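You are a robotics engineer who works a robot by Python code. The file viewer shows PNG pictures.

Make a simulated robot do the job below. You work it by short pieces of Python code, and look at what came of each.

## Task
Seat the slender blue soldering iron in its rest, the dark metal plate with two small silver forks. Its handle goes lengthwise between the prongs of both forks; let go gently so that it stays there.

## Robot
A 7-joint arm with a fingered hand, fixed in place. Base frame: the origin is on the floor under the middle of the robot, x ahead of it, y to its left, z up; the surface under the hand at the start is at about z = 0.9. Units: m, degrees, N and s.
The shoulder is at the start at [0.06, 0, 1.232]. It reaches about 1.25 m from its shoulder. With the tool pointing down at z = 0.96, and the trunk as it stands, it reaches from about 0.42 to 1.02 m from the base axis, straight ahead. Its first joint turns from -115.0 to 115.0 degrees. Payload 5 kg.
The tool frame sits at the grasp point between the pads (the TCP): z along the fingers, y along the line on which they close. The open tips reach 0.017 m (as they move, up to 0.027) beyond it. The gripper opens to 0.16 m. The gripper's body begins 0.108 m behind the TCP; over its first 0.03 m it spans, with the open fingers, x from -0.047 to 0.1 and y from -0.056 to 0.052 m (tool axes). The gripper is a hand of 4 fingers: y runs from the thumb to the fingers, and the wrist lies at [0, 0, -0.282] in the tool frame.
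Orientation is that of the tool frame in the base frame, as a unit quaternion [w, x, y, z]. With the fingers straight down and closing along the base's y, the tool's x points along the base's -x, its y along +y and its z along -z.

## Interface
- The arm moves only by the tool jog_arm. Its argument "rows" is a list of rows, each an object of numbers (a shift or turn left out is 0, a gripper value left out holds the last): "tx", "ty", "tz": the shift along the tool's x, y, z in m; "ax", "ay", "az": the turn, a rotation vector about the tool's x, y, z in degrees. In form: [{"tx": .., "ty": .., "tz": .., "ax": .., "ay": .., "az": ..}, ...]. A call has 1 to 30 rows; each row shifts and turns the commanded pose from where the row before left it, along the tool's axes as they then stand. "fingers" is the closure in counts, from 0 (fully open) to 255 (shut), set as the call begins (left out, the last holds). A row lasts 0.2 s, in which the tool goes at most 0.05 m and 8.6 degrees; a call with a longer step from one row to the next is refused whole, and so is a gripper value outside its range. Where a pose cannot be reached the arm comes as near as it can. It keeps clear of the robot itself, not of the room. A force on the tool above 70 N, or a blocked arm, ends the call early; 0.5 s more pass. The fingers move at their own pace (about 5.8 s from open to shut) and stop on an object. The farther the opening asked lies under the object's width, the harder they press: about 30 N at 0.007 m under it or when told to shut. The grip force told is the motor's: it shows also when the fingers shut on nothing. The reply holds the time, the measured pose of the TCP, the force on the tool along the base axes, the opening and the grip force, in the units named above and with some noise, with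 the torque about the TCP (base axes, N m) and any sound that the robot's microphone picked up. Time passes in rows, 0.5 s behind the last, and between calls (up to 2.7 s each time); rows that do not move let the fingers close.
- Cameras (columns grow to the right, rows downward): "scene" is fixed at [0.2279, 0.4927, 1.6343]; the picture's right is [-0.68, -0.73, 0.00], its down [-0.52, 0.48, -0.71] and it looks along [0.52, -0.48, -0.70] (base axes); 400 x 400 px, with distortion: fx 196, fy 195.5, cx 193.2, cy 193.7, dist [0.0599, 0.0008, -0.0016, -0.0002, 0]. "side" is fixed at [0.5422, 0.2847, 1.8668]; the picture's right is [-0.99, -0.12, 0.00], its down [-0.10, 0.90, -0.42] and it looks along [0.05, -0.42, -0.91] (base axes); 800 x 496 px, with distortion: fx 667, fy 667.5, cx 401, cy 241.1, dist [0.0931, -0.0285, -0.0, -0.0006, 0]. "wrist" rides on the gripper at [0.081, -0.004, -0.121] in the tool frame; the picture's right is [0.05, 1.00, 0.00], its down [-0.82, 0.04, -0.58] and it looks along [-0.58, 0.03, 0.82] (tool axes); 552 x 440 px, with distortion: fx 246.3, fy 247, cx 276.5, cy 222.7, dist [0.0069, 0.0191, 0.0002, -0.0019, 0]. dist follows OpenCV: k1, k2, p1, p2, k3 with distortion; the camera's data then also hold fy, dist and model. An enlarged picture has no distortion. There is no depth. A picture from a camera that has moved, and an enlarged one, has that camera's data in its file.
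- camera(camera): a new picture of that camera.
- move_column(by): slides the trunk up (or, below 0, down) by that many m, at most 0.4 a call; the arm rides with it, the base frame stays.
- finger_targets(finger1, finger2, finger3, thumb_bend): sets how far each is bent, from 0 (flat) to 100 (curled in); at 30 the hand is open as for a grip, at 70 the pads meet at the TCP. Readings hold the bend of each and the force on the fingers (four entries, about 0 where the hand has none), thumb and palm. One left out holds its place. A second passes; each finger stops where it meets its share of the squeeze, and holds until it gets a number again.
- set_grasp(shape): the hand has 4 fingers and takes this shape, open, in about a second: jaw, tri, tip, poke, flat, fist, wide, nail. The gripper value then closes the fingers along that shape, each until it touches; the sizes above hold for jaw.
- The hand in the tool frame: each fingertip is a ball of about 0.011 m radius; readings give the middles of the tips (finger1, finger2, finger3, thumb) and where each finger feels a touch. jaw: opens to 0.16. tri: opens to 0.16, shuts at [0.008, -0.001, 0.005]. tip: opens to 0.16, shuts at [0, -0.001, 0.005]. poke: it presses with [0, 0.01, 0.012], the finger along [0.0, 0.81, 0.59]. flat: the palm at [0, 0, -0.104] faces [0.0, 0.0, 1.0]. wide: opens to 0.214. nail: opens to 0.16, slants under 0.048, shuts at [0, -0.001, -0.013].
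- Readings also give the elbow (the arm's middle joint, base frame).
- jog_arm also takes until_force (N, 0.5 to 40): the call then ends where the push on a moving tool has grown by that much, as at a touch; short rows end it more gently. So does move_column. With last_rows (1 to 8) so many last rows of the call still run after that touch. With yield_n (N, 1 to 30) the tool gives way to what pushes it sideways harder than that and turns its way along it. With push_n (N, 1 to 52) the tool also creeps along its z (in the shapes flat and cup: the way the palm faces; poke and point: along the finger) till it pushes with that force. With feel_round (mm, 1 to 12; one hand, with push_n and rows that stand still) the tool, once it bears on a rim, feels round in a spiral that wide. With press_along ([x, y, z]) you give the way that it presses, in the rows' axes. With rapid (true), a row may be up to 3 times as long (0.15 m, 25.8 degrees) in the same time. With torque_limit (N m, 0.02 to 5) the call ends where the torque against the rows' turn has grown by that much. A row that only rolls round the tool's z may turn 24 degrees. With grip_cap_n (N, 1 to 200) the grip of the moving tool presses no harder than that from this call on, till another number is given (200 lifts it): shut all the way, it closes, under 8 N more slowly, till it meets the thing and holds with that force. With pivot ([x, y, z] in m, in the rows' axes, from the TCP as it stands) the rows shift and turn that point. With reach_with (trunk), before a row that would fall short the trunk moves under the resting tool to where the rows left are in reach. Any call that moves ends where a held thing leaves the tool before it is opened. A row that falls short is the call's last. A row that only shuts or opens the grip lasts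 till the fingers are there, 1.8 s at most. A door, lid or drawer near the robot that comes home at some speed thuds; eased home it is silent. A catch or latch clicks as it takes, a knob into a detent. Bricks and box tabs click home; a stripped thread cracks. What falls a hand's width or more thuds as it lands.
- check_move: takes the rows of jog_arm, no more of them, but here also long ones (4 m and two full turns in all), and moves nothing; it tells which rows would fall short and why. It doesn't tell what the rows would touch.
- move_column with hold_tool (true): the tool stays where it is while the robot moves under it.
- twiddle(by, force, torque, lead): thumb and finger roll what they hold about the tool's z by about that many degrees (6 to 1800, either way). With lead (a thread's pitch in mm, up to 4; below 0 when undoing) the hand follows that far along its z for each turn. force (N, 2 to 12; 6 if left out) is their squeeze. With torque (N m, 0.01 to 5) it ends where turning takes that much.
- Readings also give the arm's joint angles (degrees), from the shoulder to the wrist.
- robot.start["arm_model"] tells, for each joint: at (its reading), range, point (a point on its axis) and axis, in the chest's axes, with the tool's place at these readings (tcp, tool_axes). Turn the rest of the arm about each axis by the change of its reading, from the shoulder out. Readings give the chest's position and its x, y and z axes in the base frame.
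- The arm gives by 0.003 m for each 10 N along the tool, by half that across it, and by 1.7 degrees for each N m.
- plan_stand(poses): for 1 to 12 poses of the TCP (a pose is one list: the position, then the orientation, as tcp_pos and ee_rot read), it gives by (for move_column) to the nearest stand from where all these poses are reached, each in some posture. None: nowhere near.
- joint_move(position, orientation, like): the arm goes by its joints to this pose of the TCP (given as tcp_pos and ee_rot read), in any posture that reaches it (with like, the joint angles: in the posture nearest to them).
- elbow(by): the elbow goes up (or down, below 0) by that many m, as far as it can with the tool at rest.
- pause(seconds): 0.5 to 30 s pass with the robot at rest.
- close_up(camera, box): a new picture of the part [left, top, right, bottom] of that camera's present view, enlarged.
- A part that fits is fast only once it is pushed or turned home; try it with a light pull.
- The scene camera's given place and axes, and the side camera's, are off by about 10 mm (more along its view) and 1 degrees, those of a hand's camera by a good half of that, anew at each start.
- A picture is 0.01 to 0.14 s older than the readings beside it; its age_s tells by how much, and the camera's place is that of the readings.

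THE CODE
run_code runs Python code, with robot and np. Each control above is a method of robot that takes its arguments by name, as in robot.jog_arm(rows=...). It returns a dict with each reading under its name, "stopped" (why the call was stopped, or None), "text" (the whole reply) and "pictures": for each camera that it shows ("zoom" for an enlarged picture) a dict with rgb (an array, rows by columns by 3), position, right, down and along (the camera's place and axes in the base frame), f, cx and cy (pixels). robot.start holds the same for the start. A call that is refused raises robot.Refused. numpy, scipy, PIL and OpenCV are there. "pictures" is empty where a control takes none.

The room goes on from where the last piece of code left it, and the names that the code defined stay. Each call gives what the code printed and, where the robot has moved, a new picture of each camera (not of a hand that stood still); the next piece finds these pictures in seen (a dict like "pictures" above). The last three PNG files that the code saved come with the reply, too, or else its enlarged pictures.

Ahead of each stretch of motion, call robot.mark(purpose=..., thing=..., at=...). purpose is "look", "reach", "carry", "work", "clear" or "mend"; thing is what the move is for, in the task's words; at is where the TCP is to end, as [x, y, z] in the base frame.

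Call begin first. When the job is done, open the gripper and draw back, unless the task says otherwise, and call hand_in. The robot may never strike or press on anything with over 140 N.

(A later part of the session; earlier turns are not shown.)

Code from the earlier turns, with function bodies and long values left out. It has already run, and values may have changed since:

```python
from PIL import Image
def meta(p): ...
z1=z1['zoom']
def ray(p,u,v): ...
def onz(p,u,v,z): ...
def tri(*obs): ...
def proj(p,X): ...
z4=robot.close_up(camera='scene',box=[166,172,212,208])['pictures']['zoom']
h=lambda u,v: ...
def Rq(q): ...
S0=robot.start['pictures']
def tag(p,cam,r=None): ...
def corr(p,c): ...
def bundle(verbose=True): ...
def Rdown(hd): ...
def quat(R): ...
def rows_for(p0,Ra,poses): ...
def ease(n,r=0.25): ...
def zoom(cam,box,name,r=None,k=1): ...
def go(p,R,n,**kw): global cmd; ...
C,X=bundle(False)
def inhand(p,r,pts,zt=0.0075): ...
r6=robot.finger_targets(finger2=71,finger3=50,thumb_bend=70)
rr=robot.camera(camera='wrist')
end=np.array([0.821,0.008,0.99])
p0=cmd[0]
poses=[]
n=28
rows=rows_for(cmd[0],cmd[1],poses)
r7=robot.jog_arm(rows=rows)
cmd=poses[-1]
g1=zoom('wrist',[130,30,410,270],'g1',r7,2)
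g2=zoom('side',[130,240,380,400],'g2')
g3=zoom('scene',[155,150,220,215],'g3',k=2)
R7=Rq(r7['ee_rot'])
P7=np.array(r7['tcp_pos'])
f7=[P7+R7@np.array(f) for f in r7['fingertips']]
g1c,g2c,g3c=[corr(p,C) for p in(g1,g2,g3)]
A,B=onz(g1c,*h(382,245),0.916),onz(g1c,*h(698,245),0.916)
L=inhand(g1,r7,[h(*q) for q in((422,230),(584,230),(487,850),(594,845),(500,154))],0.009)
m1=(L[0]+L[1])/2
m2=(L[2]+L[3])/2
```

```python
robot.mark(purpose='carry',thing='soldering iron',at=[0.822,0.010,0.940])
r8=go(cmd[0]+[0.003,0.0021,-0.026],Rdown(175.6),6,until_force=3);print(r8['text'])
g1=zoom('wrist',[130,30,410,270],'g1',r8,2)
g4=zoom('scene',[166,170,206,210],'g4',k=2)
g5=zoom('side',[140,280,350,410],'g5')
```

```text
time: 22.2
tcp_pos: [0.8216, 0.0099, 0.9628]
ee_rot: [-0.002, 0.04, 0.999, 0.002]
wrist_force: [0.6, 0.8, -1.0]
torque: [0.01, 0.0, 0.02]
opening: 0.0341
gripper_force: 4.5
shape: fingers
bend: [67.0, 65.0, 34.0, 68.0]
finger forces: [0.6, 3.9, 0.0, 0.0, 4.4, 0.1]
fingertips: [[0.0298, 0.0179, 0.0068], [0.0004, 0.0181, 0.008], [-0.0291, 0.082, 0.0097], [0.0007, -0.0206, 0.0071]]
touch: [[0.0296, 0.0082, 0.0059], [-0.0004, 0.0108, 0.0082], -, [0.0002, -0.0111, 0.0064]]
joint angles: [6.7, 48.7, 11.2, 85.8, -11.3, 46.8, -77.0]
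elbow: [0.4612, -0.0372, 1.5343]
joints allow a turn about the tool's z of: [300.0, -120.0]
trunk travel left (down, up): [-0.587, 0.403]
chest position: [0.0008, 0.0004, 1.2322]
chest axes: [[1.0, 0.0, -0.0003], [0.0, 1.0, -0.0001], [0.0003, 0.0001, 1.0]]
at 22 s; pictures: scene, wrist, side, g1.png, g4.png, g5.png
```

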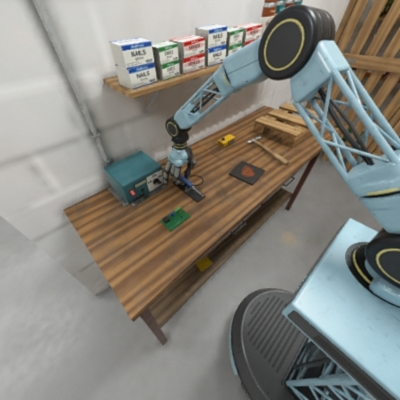

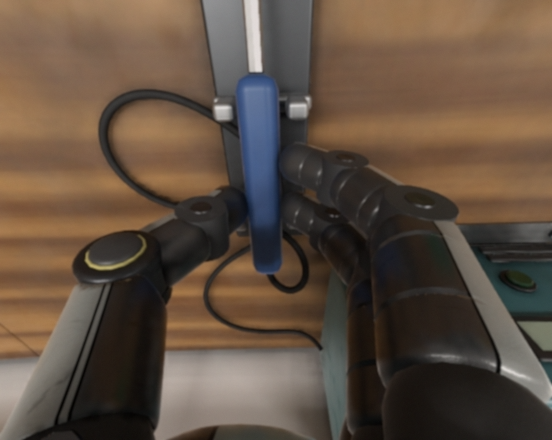

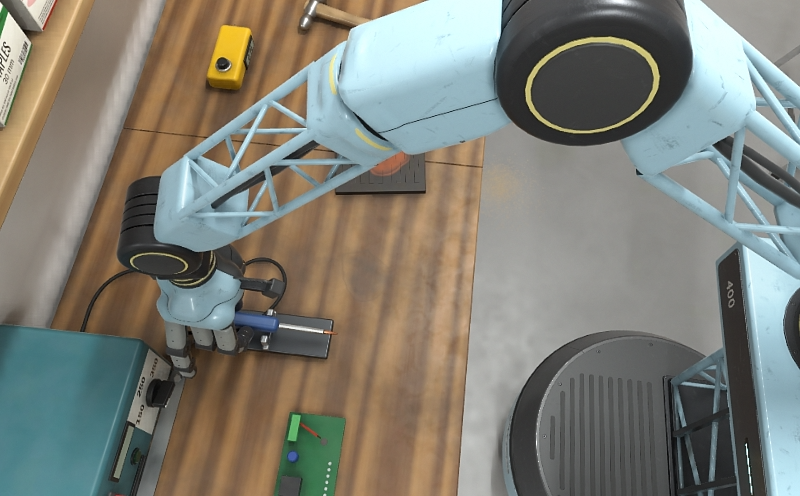

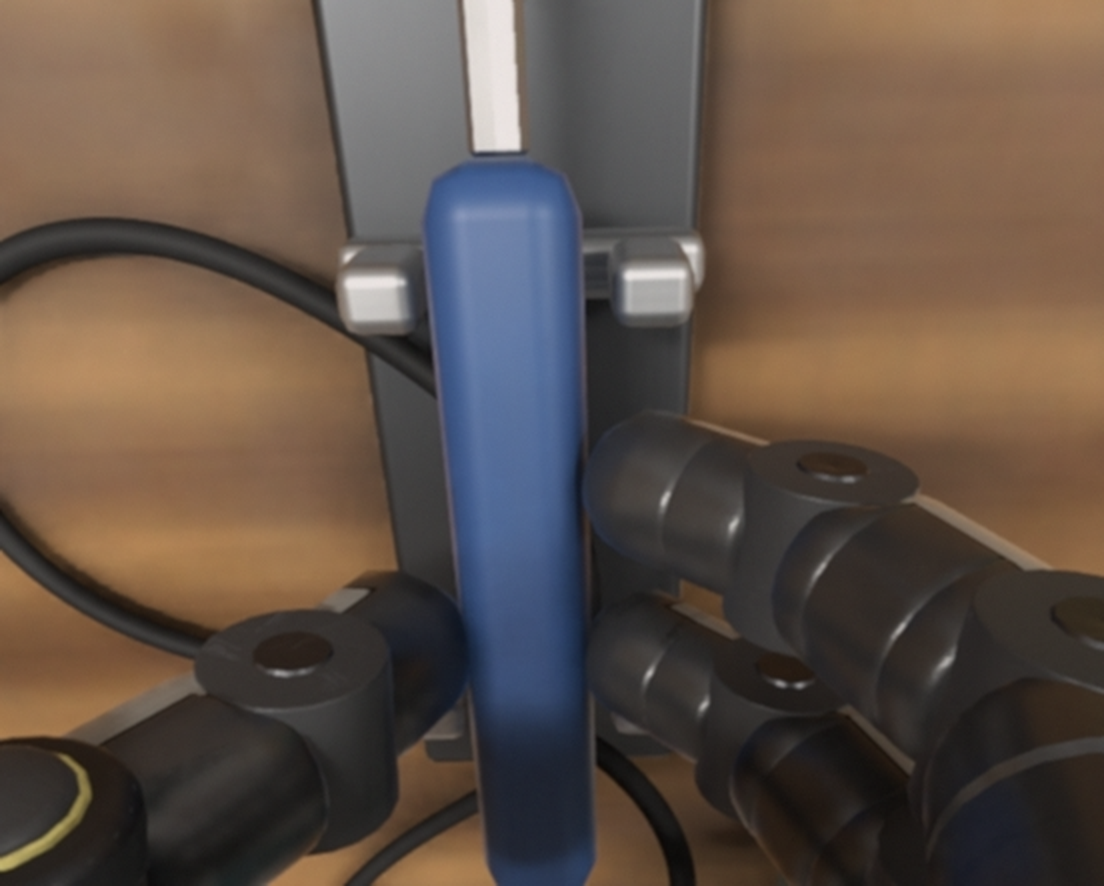

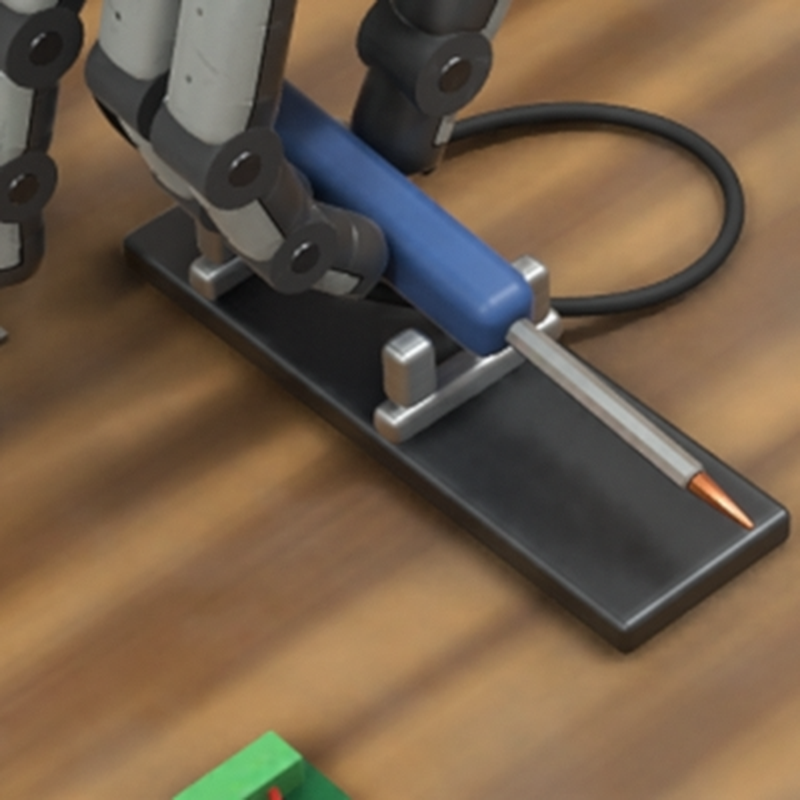

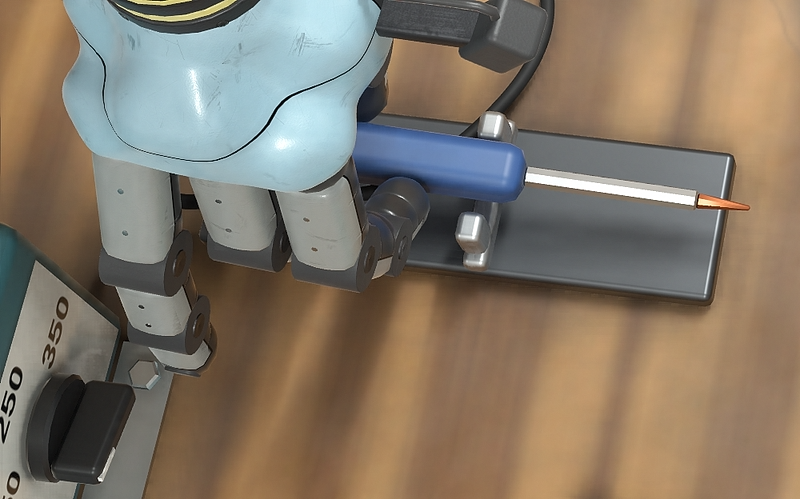

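```python
R8=Rq(r8['ee_rot']);P8=np.array(r8['tcp_pos']);f8=[P8+R8@np.array(f) for f in r8['fingertips']];print(f8)
g1c,g4c,g5c=[corr(p,C) for p in(g1,g4,g5)]
print('tip',tri((g5c,750,208),(g4c,*h(753,528))))
print('neck',tri((g5c,697,200),(g4c,*h(695,478))))
print('hfront',tri((g5c,526,177),(g4c,*h(516,331))))
print('prong np',tri((g5c,470,224),(g4c,*h(407,343))),'nm',tri((g5c,493,123),(g4c,*h(526,268))))
A,B=onz(g1c,*h(337,305),0.938),onz(g1c,*h(693,295),0.938);print('prongs',A,B,(A+B)/2)
A,B=onz(g1c,*h(412,305),0.938),onz(g1c,*h(617,295),0.938);print('gap',A,B,(A+B)/2)
A,B=onz(g1c,*h(426,745),0.909),onz(g1c,*h(315,0),0.909);print('edge',A,B)
L=inhand(g1,r8,[h(*q) for q in((425,230),(581,230))],0.012)+inhand(g1,r8,[h(*q) for q in((486,860),(596,860))],0.007)
m1=(L[0]+L[1])/2;m2=(L[2]+L[3])/2;print(np.linalg.norm(L[0]-L[1]),np.linalg.norm(L[2]-L[3]),P8+R8@m1,P8+R8@m2,np.degrees(np.arctan2(*(R8@(m1-m2))[1::-1])))
g6=zoom('wrist',[190,170,350,330],'g6',r8,2)
```

```text
[array([0.7933, 0.0302, 0.9562]), array([0.8226, 0.028 , 0.9549]), array([0.8571, 0.0894, 0.9533]), array([ 0.8192, -0.0105,  0.9556])]
tip (array([0.6678, 0.0099, 0.9369]), [0.0, 0.0])
neck (array([0.6876, 0.01  , 0.9396]), [0.0, 0.0])
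hfront (array([0.7515, 0.0102, 0.9452]), [0.0001, 0.0001])
prong np (array([0.7697, 0.03  , 0.9418]), [0.0005, 0.0005]) nm (array([ 0.7688, -0.0099,  0.9422]), [0.0002, 0.0002])
prongs [ 0.7722 -0.019   0.938 ] [0.7723 0.034  0.938 ] [0.7722 0.0075 0.938 ]
gap [ 0.7725 -0.0078  0.938 ] [0.772  0.0227 0.938 ] [0.7722 0.0075 0.938 ]
edge [ 0.8769 -0.0219  0.909 ] [ 0.7349 -0.0216  0.909 ]
0.020306372001553028 0.021435650549224194 [0.7611 0.0073 0.951 ] [0.8704 0.0071 0.9556] 179.8813702901941
at 22 s; pictures: g6.png
```

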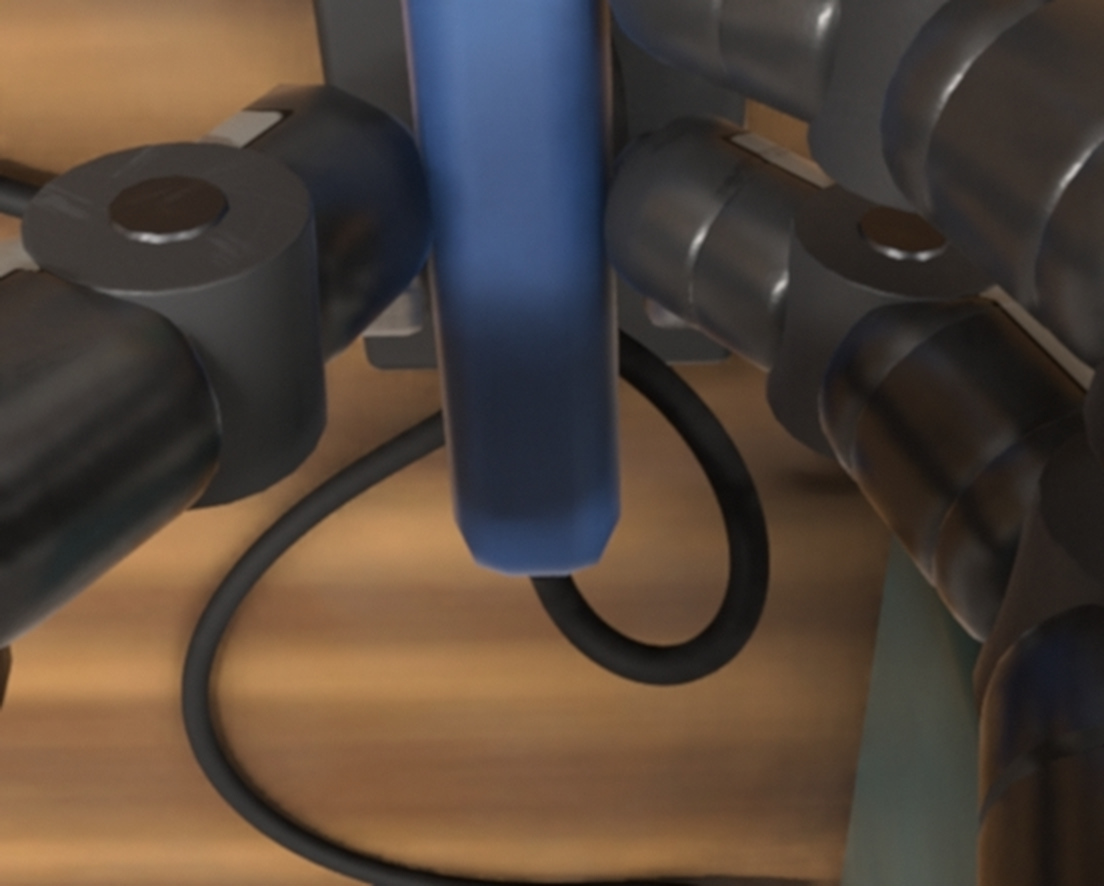

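```python
r9=robot.pause(seconds=1.5);print(r9['text'])
g6=zoom('wrist',[200,180,330,300],'g6',r9,2)
g6c=corr(g6,C)
for n in('pr_fp','pr_fm'): print(n,2*proj(g6c,X[n]+[0.002,-0.002,0]),2*proj(g6c,X[n]+[0.002,-0.002,-0.02]))
g4=zoom('scene',[156,156,206,206],'g4',k=2)
g5=zoom('side',[120,240,350,390],'g5')
```

```text
time: 23.8
tcp_pos: [0.8214, 0.0099, 0.9633]
ee_rot: [-0.002, 0.039, 0.999, 0.002]
wrist_force: [0.7, 0.1, -0.9]
mean force: [-0.03, -0.03, -0.83]
torque: [0.01, -0.01, 0.01]
opening: 0.0341
gripper_force: 4.6
shape: fingers
bend: [67.0, 65.0, 34.0, 68.0]
finger forces: [0.6, 3.8, 0.0, 0.0, 4.5, 0.0]
fingertips: [[0.0298, 0.0179, 0.0068], [0.0004, 0.0181, 0.008], [-0.0291, 0.082, 0.0097], [0.0007, -0.0206, 0.0071]]
touch: [[0.0297, 0.0078, 0.005], [-0.0006, 0.011, 0.008], -, [0.0012, -0.0114, 0.0071]]
joint angles: [6.7, 48.7, 11.2, 85.8, -11.3, 46.8, -77.0]
elbow: [0.4612, -0.0372, 1.5343]
trunk travel left (down, up): [-0.587, 0.403]
chest position: [0.0006, 0.0004, 1.2322]
chest axes: [[1.0, 0.0, -0.0002], [0.0, 1.0, -0.0001], [0.0002, 0.0001, 1.0]]
pr_fp [763.5852 323.6788] [751.0941 214.341 ]
pr_fm [358.4091 329.7766] [379.8716 219.9529]
at 24 s; pictures: scene, wrist, side, g6.png, g4.png, g5.png
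```

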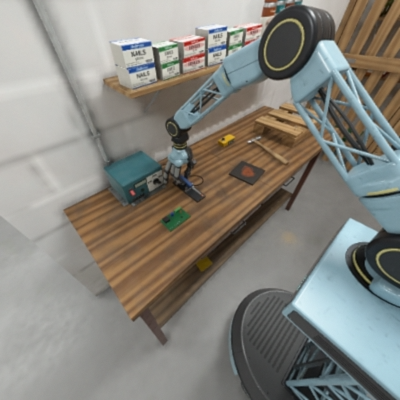

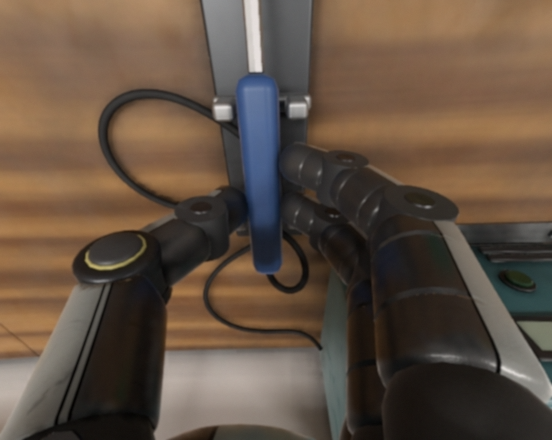

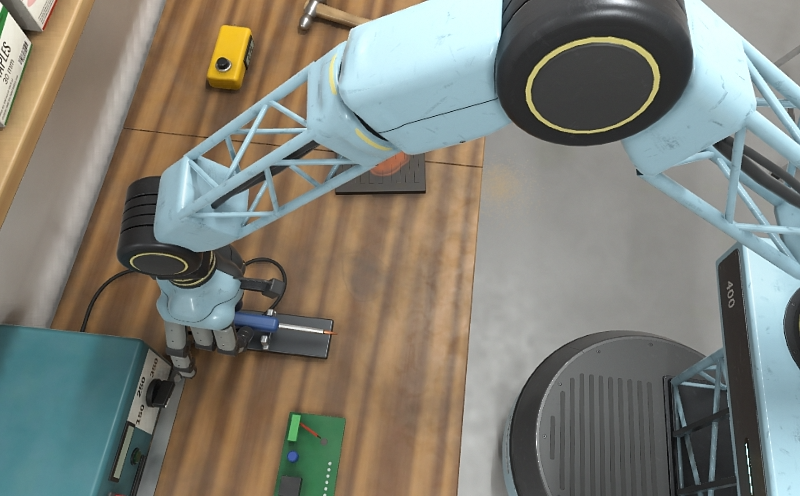

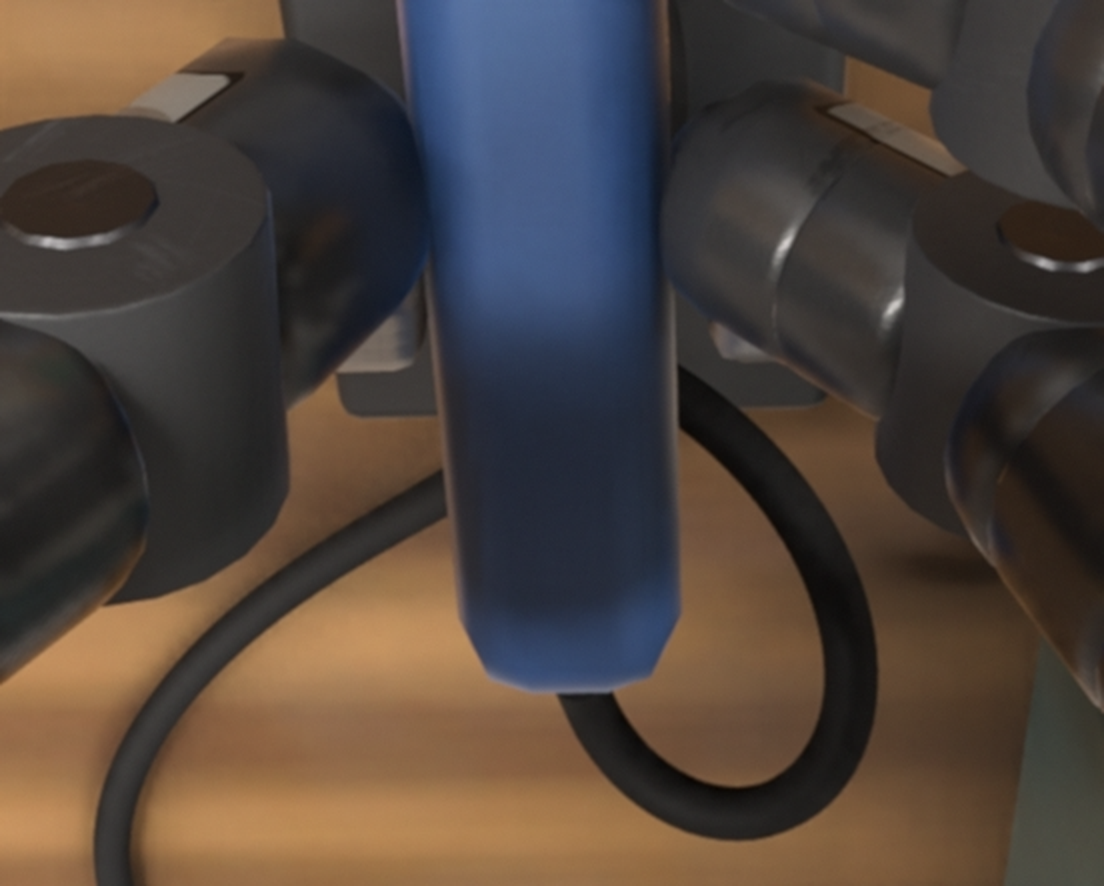

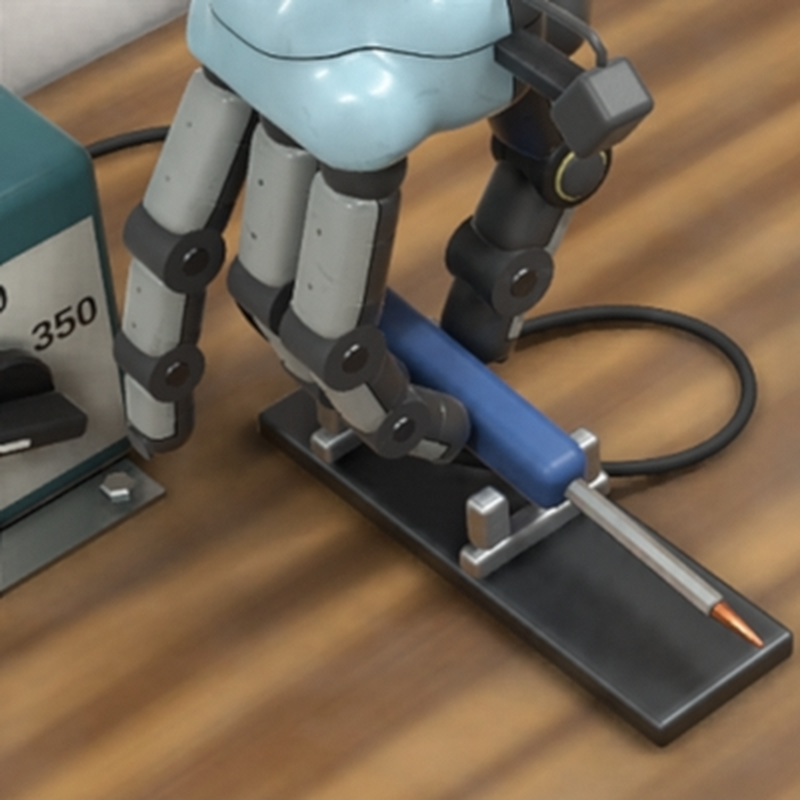

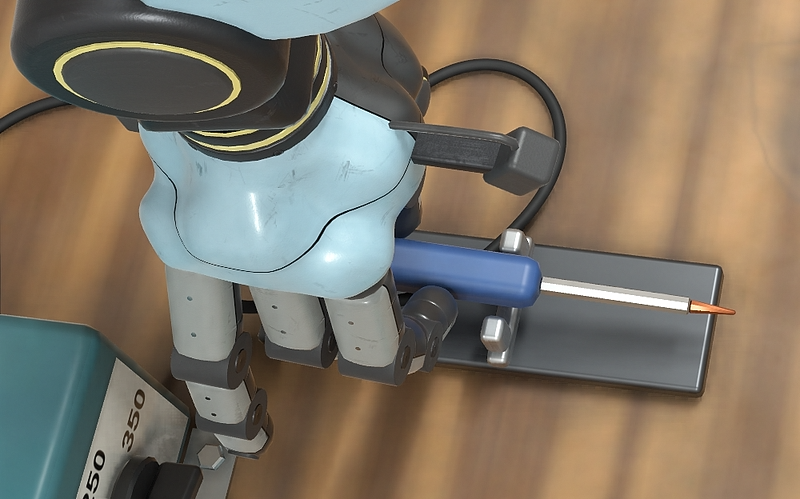

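```python
rows=[dict(tz=0.003)]*5+[dict(tz=0.001)]*8
r10=robot.jog_arm(rows=rows,until_force=2);print(r10['text'])
g6=zoom('wrist',[130,60,410,300],'g6',r10,2)
g4=zoom('scene',[160,165,210,215],'g4',k=2)
g5=zoom('side',[120,240,350,390],'g5')
```

```text
time: 25.7
tcp_pos: [0.8216, 0.0104, 0.9487]
ee_rot: [-0.002, 0.039, 0.999, 0.002]
wrist_force: [-0.6, -0.2, 0.4]
torque: [0.03, 0.0, 0.0]
opening: 0.0341
gripper_force: 4.4
shape: fingers
bend: [67.0, 65.0, 34.0, 68.0]
finger forces: [0.6, 3.8, 0.1, 0.1, 4.7, 0.0]
fingertips: [[0.0298, 0.0179, 0.0068], [0.0004, 0.0181, 0.008], [-0.0291, 0.082, 0.0097], [0.0007, -0.0206, 0.0071]]
touch: [[0.0309, 0.0073, 0.0062], [-0.0012, 0.0119, 0.0078], -, [0.0009, -0.0109, 0.007]]
joint angles: [6.6, 49.8, 11.1, 85.6, -11.5, 45.8, -76.8]
elbow: [0.4639, -0.0359, 1.5226]
joints allow a turn about the tool's z of: [300.0, -120.0]
trunk travel left (down, up): [-0.587, 0.403]
chest position: [0.0005, 0.0003, 1.2322]
chest axes: [[1.0, 0.0, -0.0001], [0.0, 1.0, 0.0], [0.0001, 0.0, 1.0]]
stopped in row 7: the force on the tool changed by as much as was asked; the commanded pose now lies on the row's line, as far along as the tool got
at 26 s; pictures: scene, wrist, side, g6.png, g4.png, g5.png
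```

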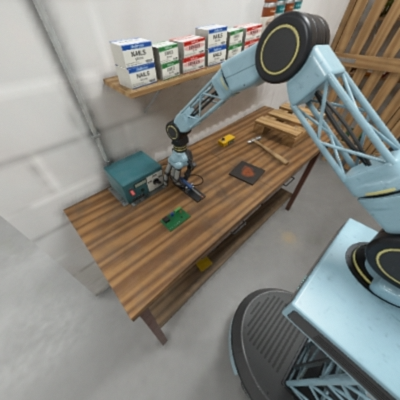

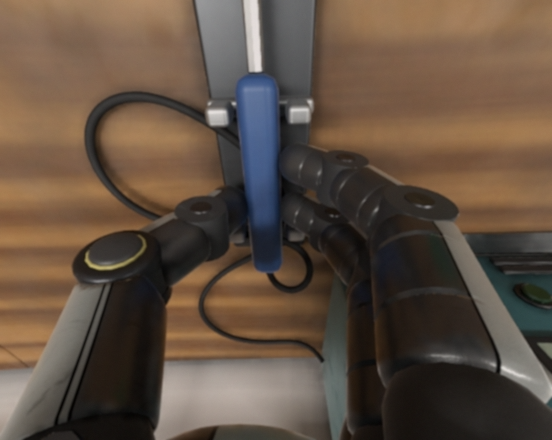

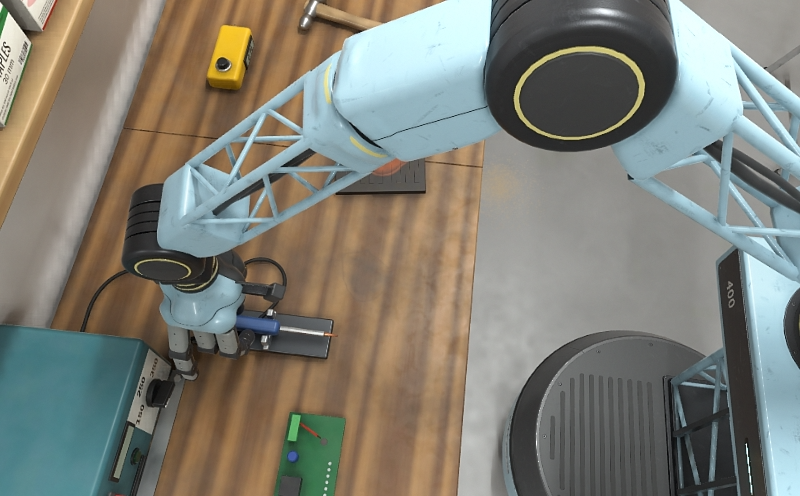

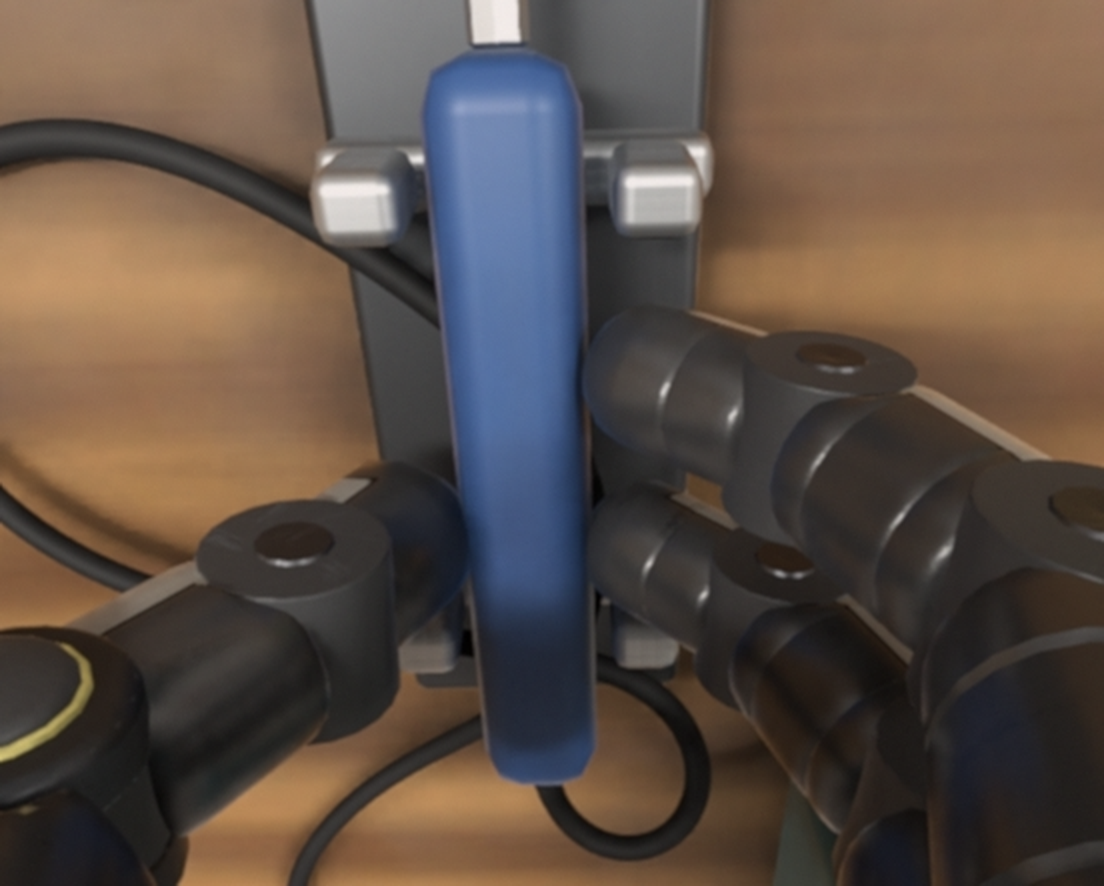

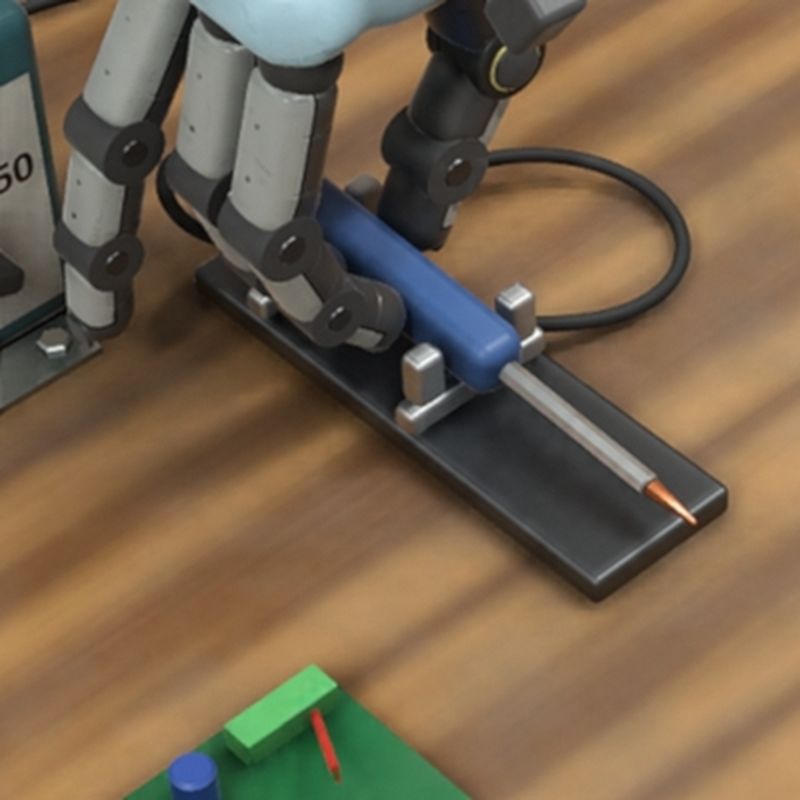

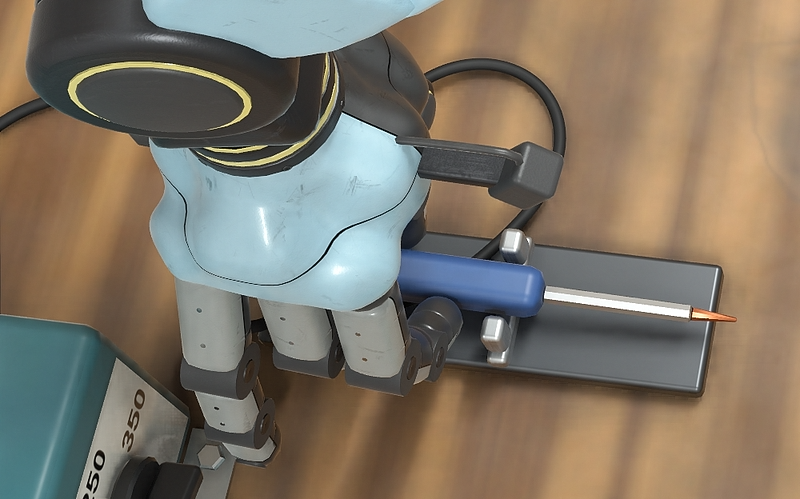

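```python
g4c,g5c=[corr(p,C) for p in(g4,g5)]
T=tri((g5c,737,319),(g4c,*h(696,523)));N=tri((g5c,692,312),(g4c,*h(649,485)));H=tri((g5c,544,293),(g4c,*h(507,372)))
print(T,N,H,np.degrees(np.arctan2(H[0][2]-T[0][2],H[0][0]-T[0][0])))
print('bar top ends',tri((corr(z1,C),400,350),(corr(z4,C),*h(341,411))),tri((corr(z1,C),171,324),(corr(z4,C),*h(177,286))))
print('prong np',tri((g5c,492,329),(g4c,*h(421,354))))
```

```text
(array([0.6681, 0.0099, 0.9272]), [0.0001, 0.0001]) (array([0.688 , 0.0099, 0.929 ]), [0.0005, 0.0005]) (array([0.753 , 0.0095, 0.9314]), [0.0002, 0.0002]) 2.832111373005981
bar top ends (array([0.7699, 0.0369, 0.9211]), [0.0001, 0.0001]) (array([0.8447, 0.037 , 0.9208]), [0.0002, 0.0002])
prong np (array([0.7695, 0.031 , 0.9424]), [0.0, 0.0])
at 26 s; pictures: none, as the robot has not moved
```

```python
r11=robot.jog_arm(rows=[dict(tz=0.0007)]*5+[{}]*3,until_force=3.5);print(r11['text'])
g6=zoom('wrist',[130,60,410,300],'g6',r11,2)
g4=zoom('scene',[160,165,210,215],'g4',k=2)
g5=zoom('side',[120,240,350,390],'g5')
```

```text
time: 27.4
tcp_pos: [0.8221, 0.0094, 0.9468]
ee_rot: [-0.002, 0.04, 0.999, 0.001]
wrist_force: [-0.1, -1.9, 1.7]
mean force: [-0.63, -1.4, 1.88]
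torque: [-0.06, 0.03, -0.04]
opening: 0.0341
gripper_force: 4.5
shape: fingers
bend: [67.0, 65.0, 34.0, 68.0]
finger forces: [1.0, 3.0, 0.0, 0.0, 5.6, 0.1]
fingertips: [[0.0298, 0.0179, 0.0068], [0.0004, 0.0181, 0.008], [-0.0291, 0.082, 0.0097], [0.0007, -0.0206, 0.0071]]
touch: [[0.0291, 0.0078, 0.0058], [-0.0016, 0.0096, 0.0077], -, [0.0017, -0.0113, 0.0066]]
joint angles: [6.6, 50.0, 11.0, 85.7, -11.6, 45.7, -76.8]
elbow: [0.4659, -0.0392, 1.5213]
joints allow a turn about the tool's z of: [300.0, -120.0]
trunk travel left (down, up): [-0.587, 0.403]
chest position: [0.0004, 0.0003, 1.2322]
chest axes: [[1.0, -0.0001, 0.0], [0.0001, 1.0, 0.0], [0.0, 0.0, 1.0]]
at 27 s; pictures: scene, wrist, side, g6.png, g4.png, g5.png
```

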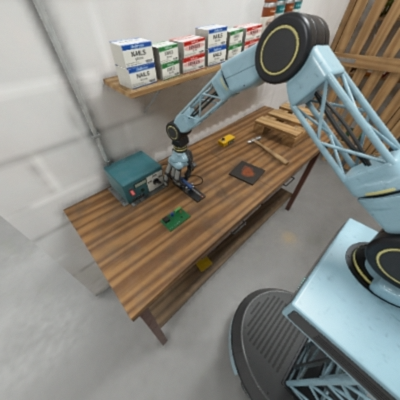

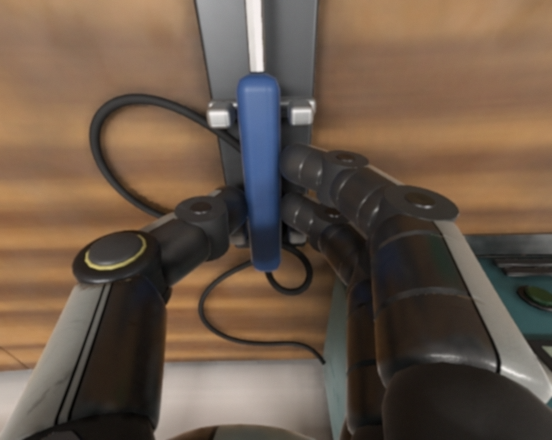

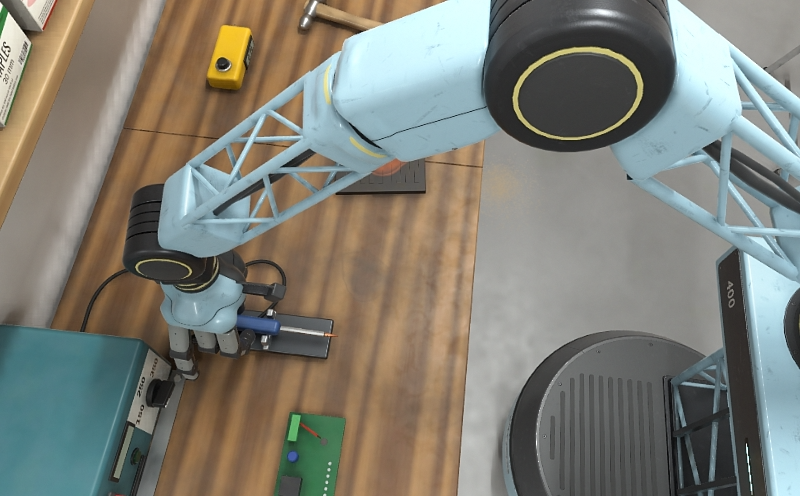

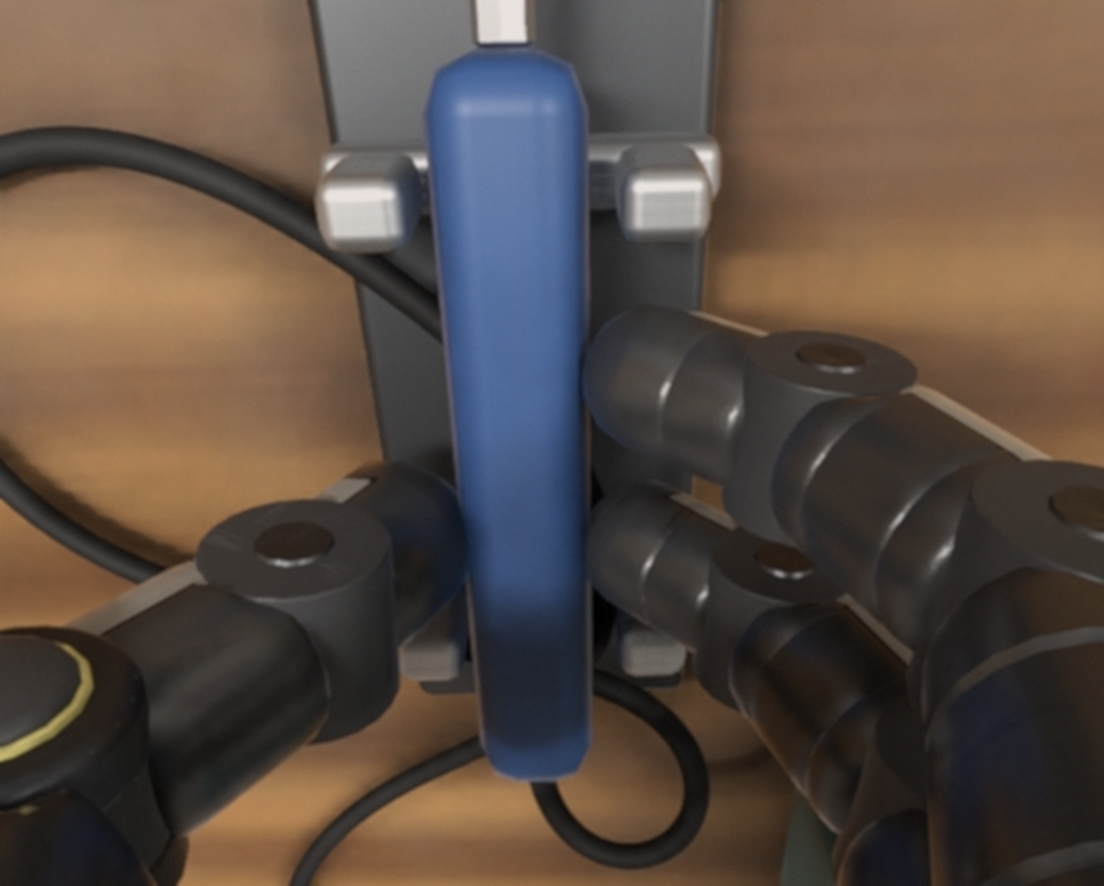

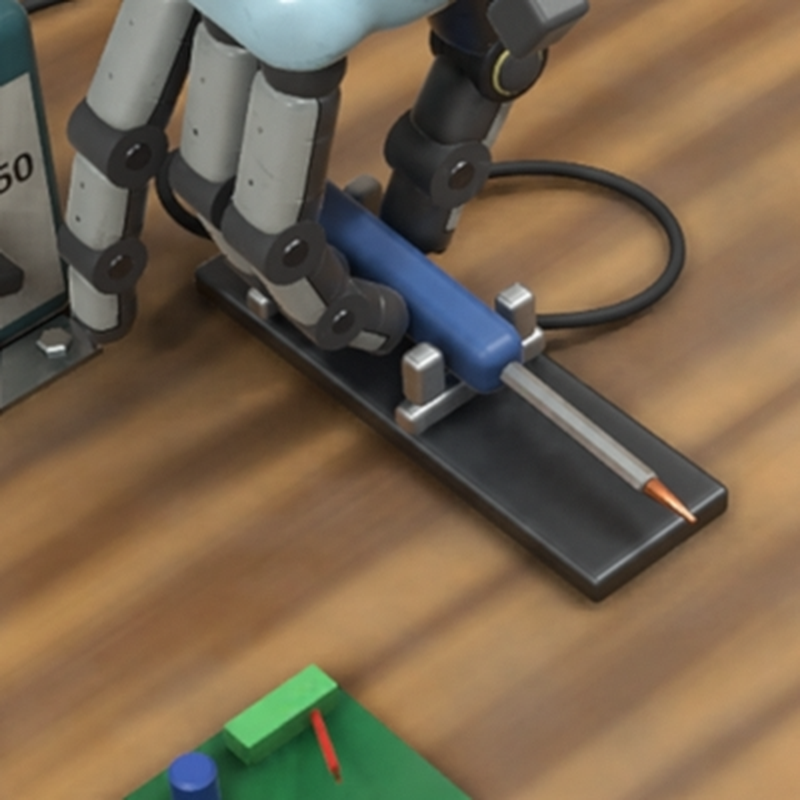

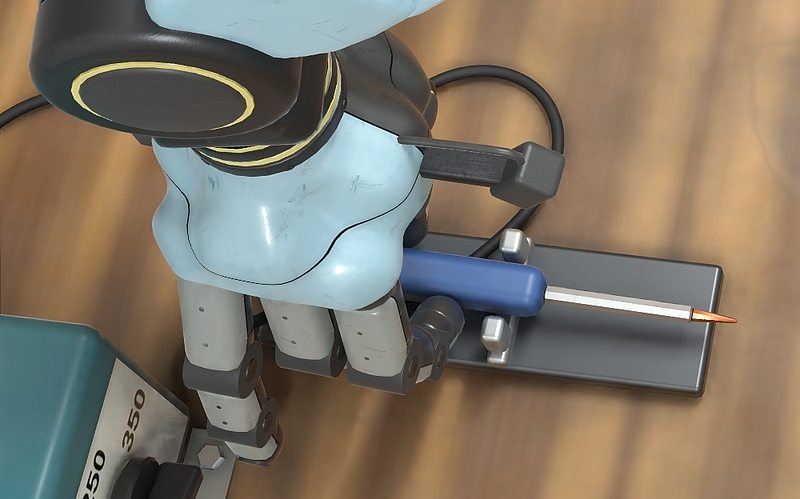

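```python
g4c,g5c=[corr(p,C) for p in(g4,g5)]
T=tri((g5c,738,321),(g4c,*h(696,521)));H=tri((g5c,545,293),(g4c,*h(508,372)));print(T,H)
sc,sn=corr(S0['side'],C),corr(tag(seen['scene'],'scene'),C)
px=[(83,330),(88,308),(100,288),(120,274),(145,270),(170,279),(200,305),(217,314),(245,320),(268,311),(300,288),(350,259),(400,228),(425,216),(445,214),(458,222),(459,232),(452,237)]
cp=np.array([onz(sc,u,v,0.908) for u,v in px]);s=np.r_[0,np.cumsum(np.linalg.norm(np.diff(cp,axis=0),axis=1))];print(np.c_[cp[:,:2],s])
# shelf's front edge: a line along y seen by both fixed cameras
def plane(p,a,b):
    o,d1=ray(p,*a);_,d2=ray(p,*b);n=np.cross(d1,d2);return n,n@o
n1,e1_=plane(sc,(80,0),(0,195));n2,e2_=plane(sn,(131,93),(290,41))
for y in(0.2,0,-0.3): print('shelf',y,np.linalg.solve([[n1[0],n1[2]],[n2[0],n2[2]]],[e1_-n1[1]*y,e2_-n2[1]*y]))
print('yellow',onz(sc,225,88,0.9))
P11=np.array(r11['tcp_pos']);R11=Rq(r11['ee_rot'])
print(robot.check_move(rows=rows_for(P11,R11,[(P11+[0,0,.08],R11),([.76,-.2,1.33],Rdown(176)),([.8,-.3,1.1],Rdown(176)),([.89,-.1,1.0],Rdown(176))]))['text'])
g6=zoom('wrist',[215,205,325,300],'g6',r11,2)
im=(255*(g6['rgb']/255.)**0.5).astype('uint8');Image.fromarray(im).resize((1104,886),Image.LANCZOS).save('g6.png')
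```

```text
(array([0.6671, 0.0114, 0.9299]), [0.0001, 0.0001]) (array([0.7524, 0.0095, 0.9318]), [0.0001, 0.0001])
[[ 1.0408  0.0367  0.    ]
 [ 1.0446  0.0031  0.0339]
 [ 1.0372 -0.0297  0.0674]
 [ 1.0149 -0.0552  0.1014]
 [ 0.9798 -0.0659  0.138 ]
 [ 0.9386 -0.0557  0.1805]
 [ 0.8835 -0.0197  0.2463]
 [ 0.8551 -0.0086  0.2768]
 [ 0.8118 -0.004   0.3203]
 [ 0.7808 -0.0218  0.356 ]
 [ 0.74   -0.0637  0.4146]
 [ 0.6712 -0.1206  0.5038]
 [ 0.5998 -0.1837  0.5991]
 [ 0.5622 -0.2099  0.6449]
 [ 0.5304 -0.2173  0.6776]
 [ 0.5083 -0.2053  0.7027]
 [ 0.5053 -0.1877  0.7206]
 [ 0.5157 -0.1775  0.7351]]
shelf 0.2 [0.8988 1.3766]
shelf 0 [0.8996 1.3773]
shelf -0.3 [0.9008 1.3784]
yellow [ 0.9402 -0.4252  0.9   ]
every row is in reach
fingertips at the last pose, as now bent (base frame): [[0.861, -0.079, 0.992], [0.891, -0.08, 0.99], [0.926, -0.02, 0.989], [0.889, -0.12, 0.991]]
at 27 s; pictures: scene, wrist, side, g6.png
```

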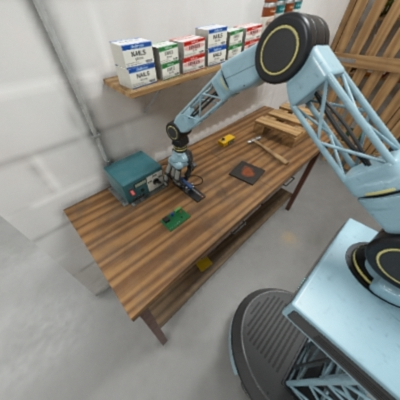

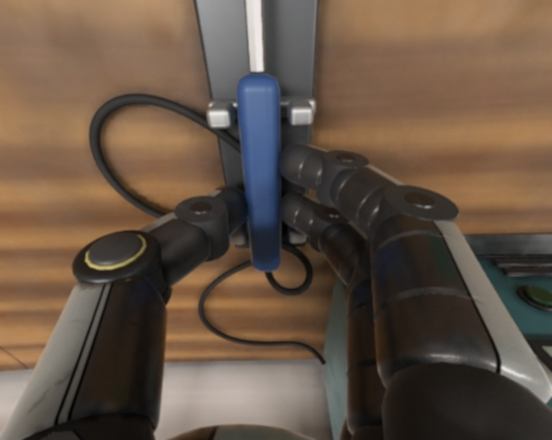

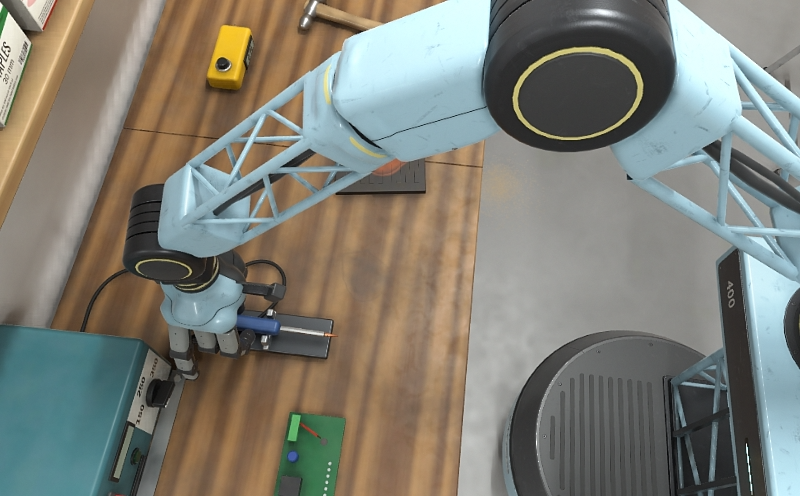

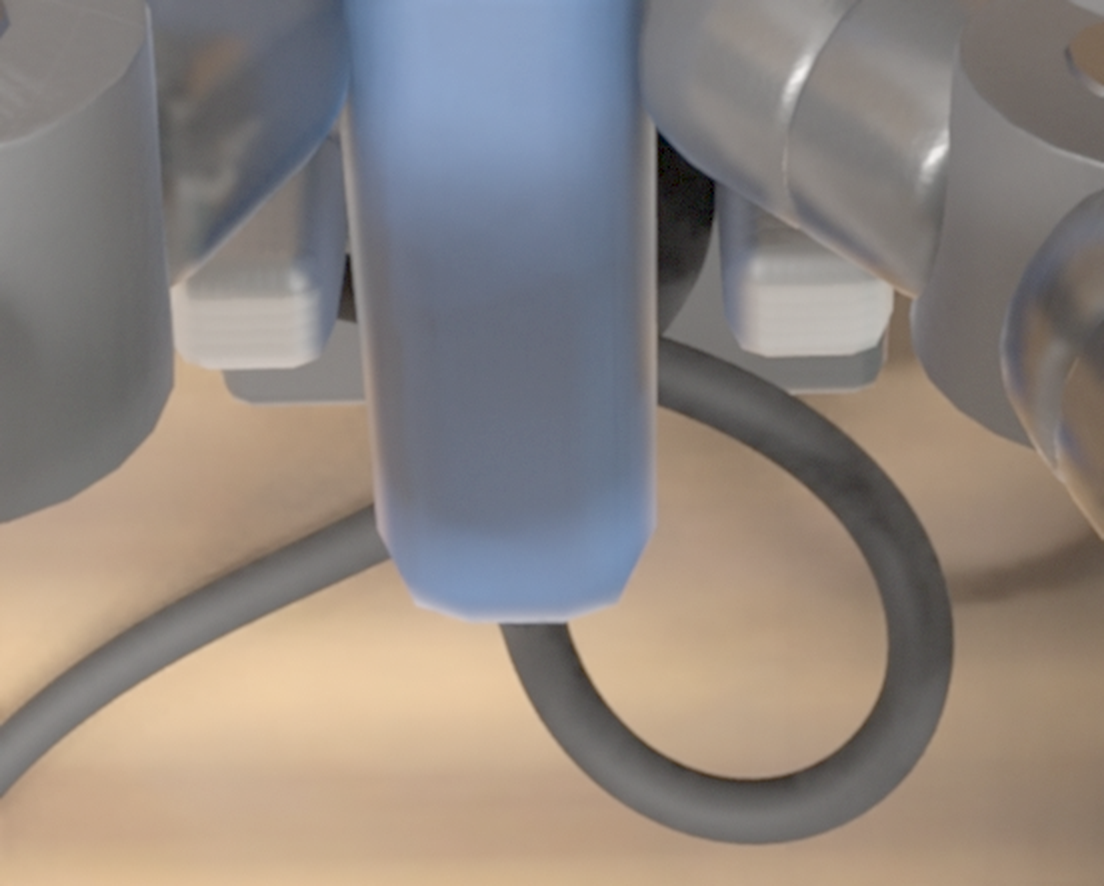

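```python
g6c=corr(g6,C)
for n,u,v,z in(('prong -y inner',320,330,.939),('prong +y inner',745,320,.939),('handle L',355,280,.936),('handle R',657,280,.936),('cord in fork',683,200,.925),('cord behind',345,288,.92),('curl',662,370,.92),('orig behind',378,533,.907),('rear',520,620,.943)):
    print(n,onz(g6c,*h(u,v),z))
m4=zoom('scene',[174,170,208,204],'m4',k=2)
m5=zoom('side',[225,295,345,370],'m5')
m6=zoom('wrist',[170,0,350,144],'m6',r11,2)
```

```text
prong -y inner [ 0.8485 -0.0079  0.939 ]
prong +y inner [0.8486 0.0227 0.939 ]
handle L [ 0.8464 -0.0055  0.936 ]
handle R [0.8471 0.0164 0.936 ]
cord in fork [0.848  0.0187 0.925 ]
cord behind [ 0.8596 -0.0089  0.92  ]
curl [0.8693 0.0168 0.92  ]
orig behind [ 0.8999 -0.0107  0.907 ]
rear [0.8745 0.0052 0.943 ]
at 27 s; pictures: m4.png, m5.png, m6.png
```

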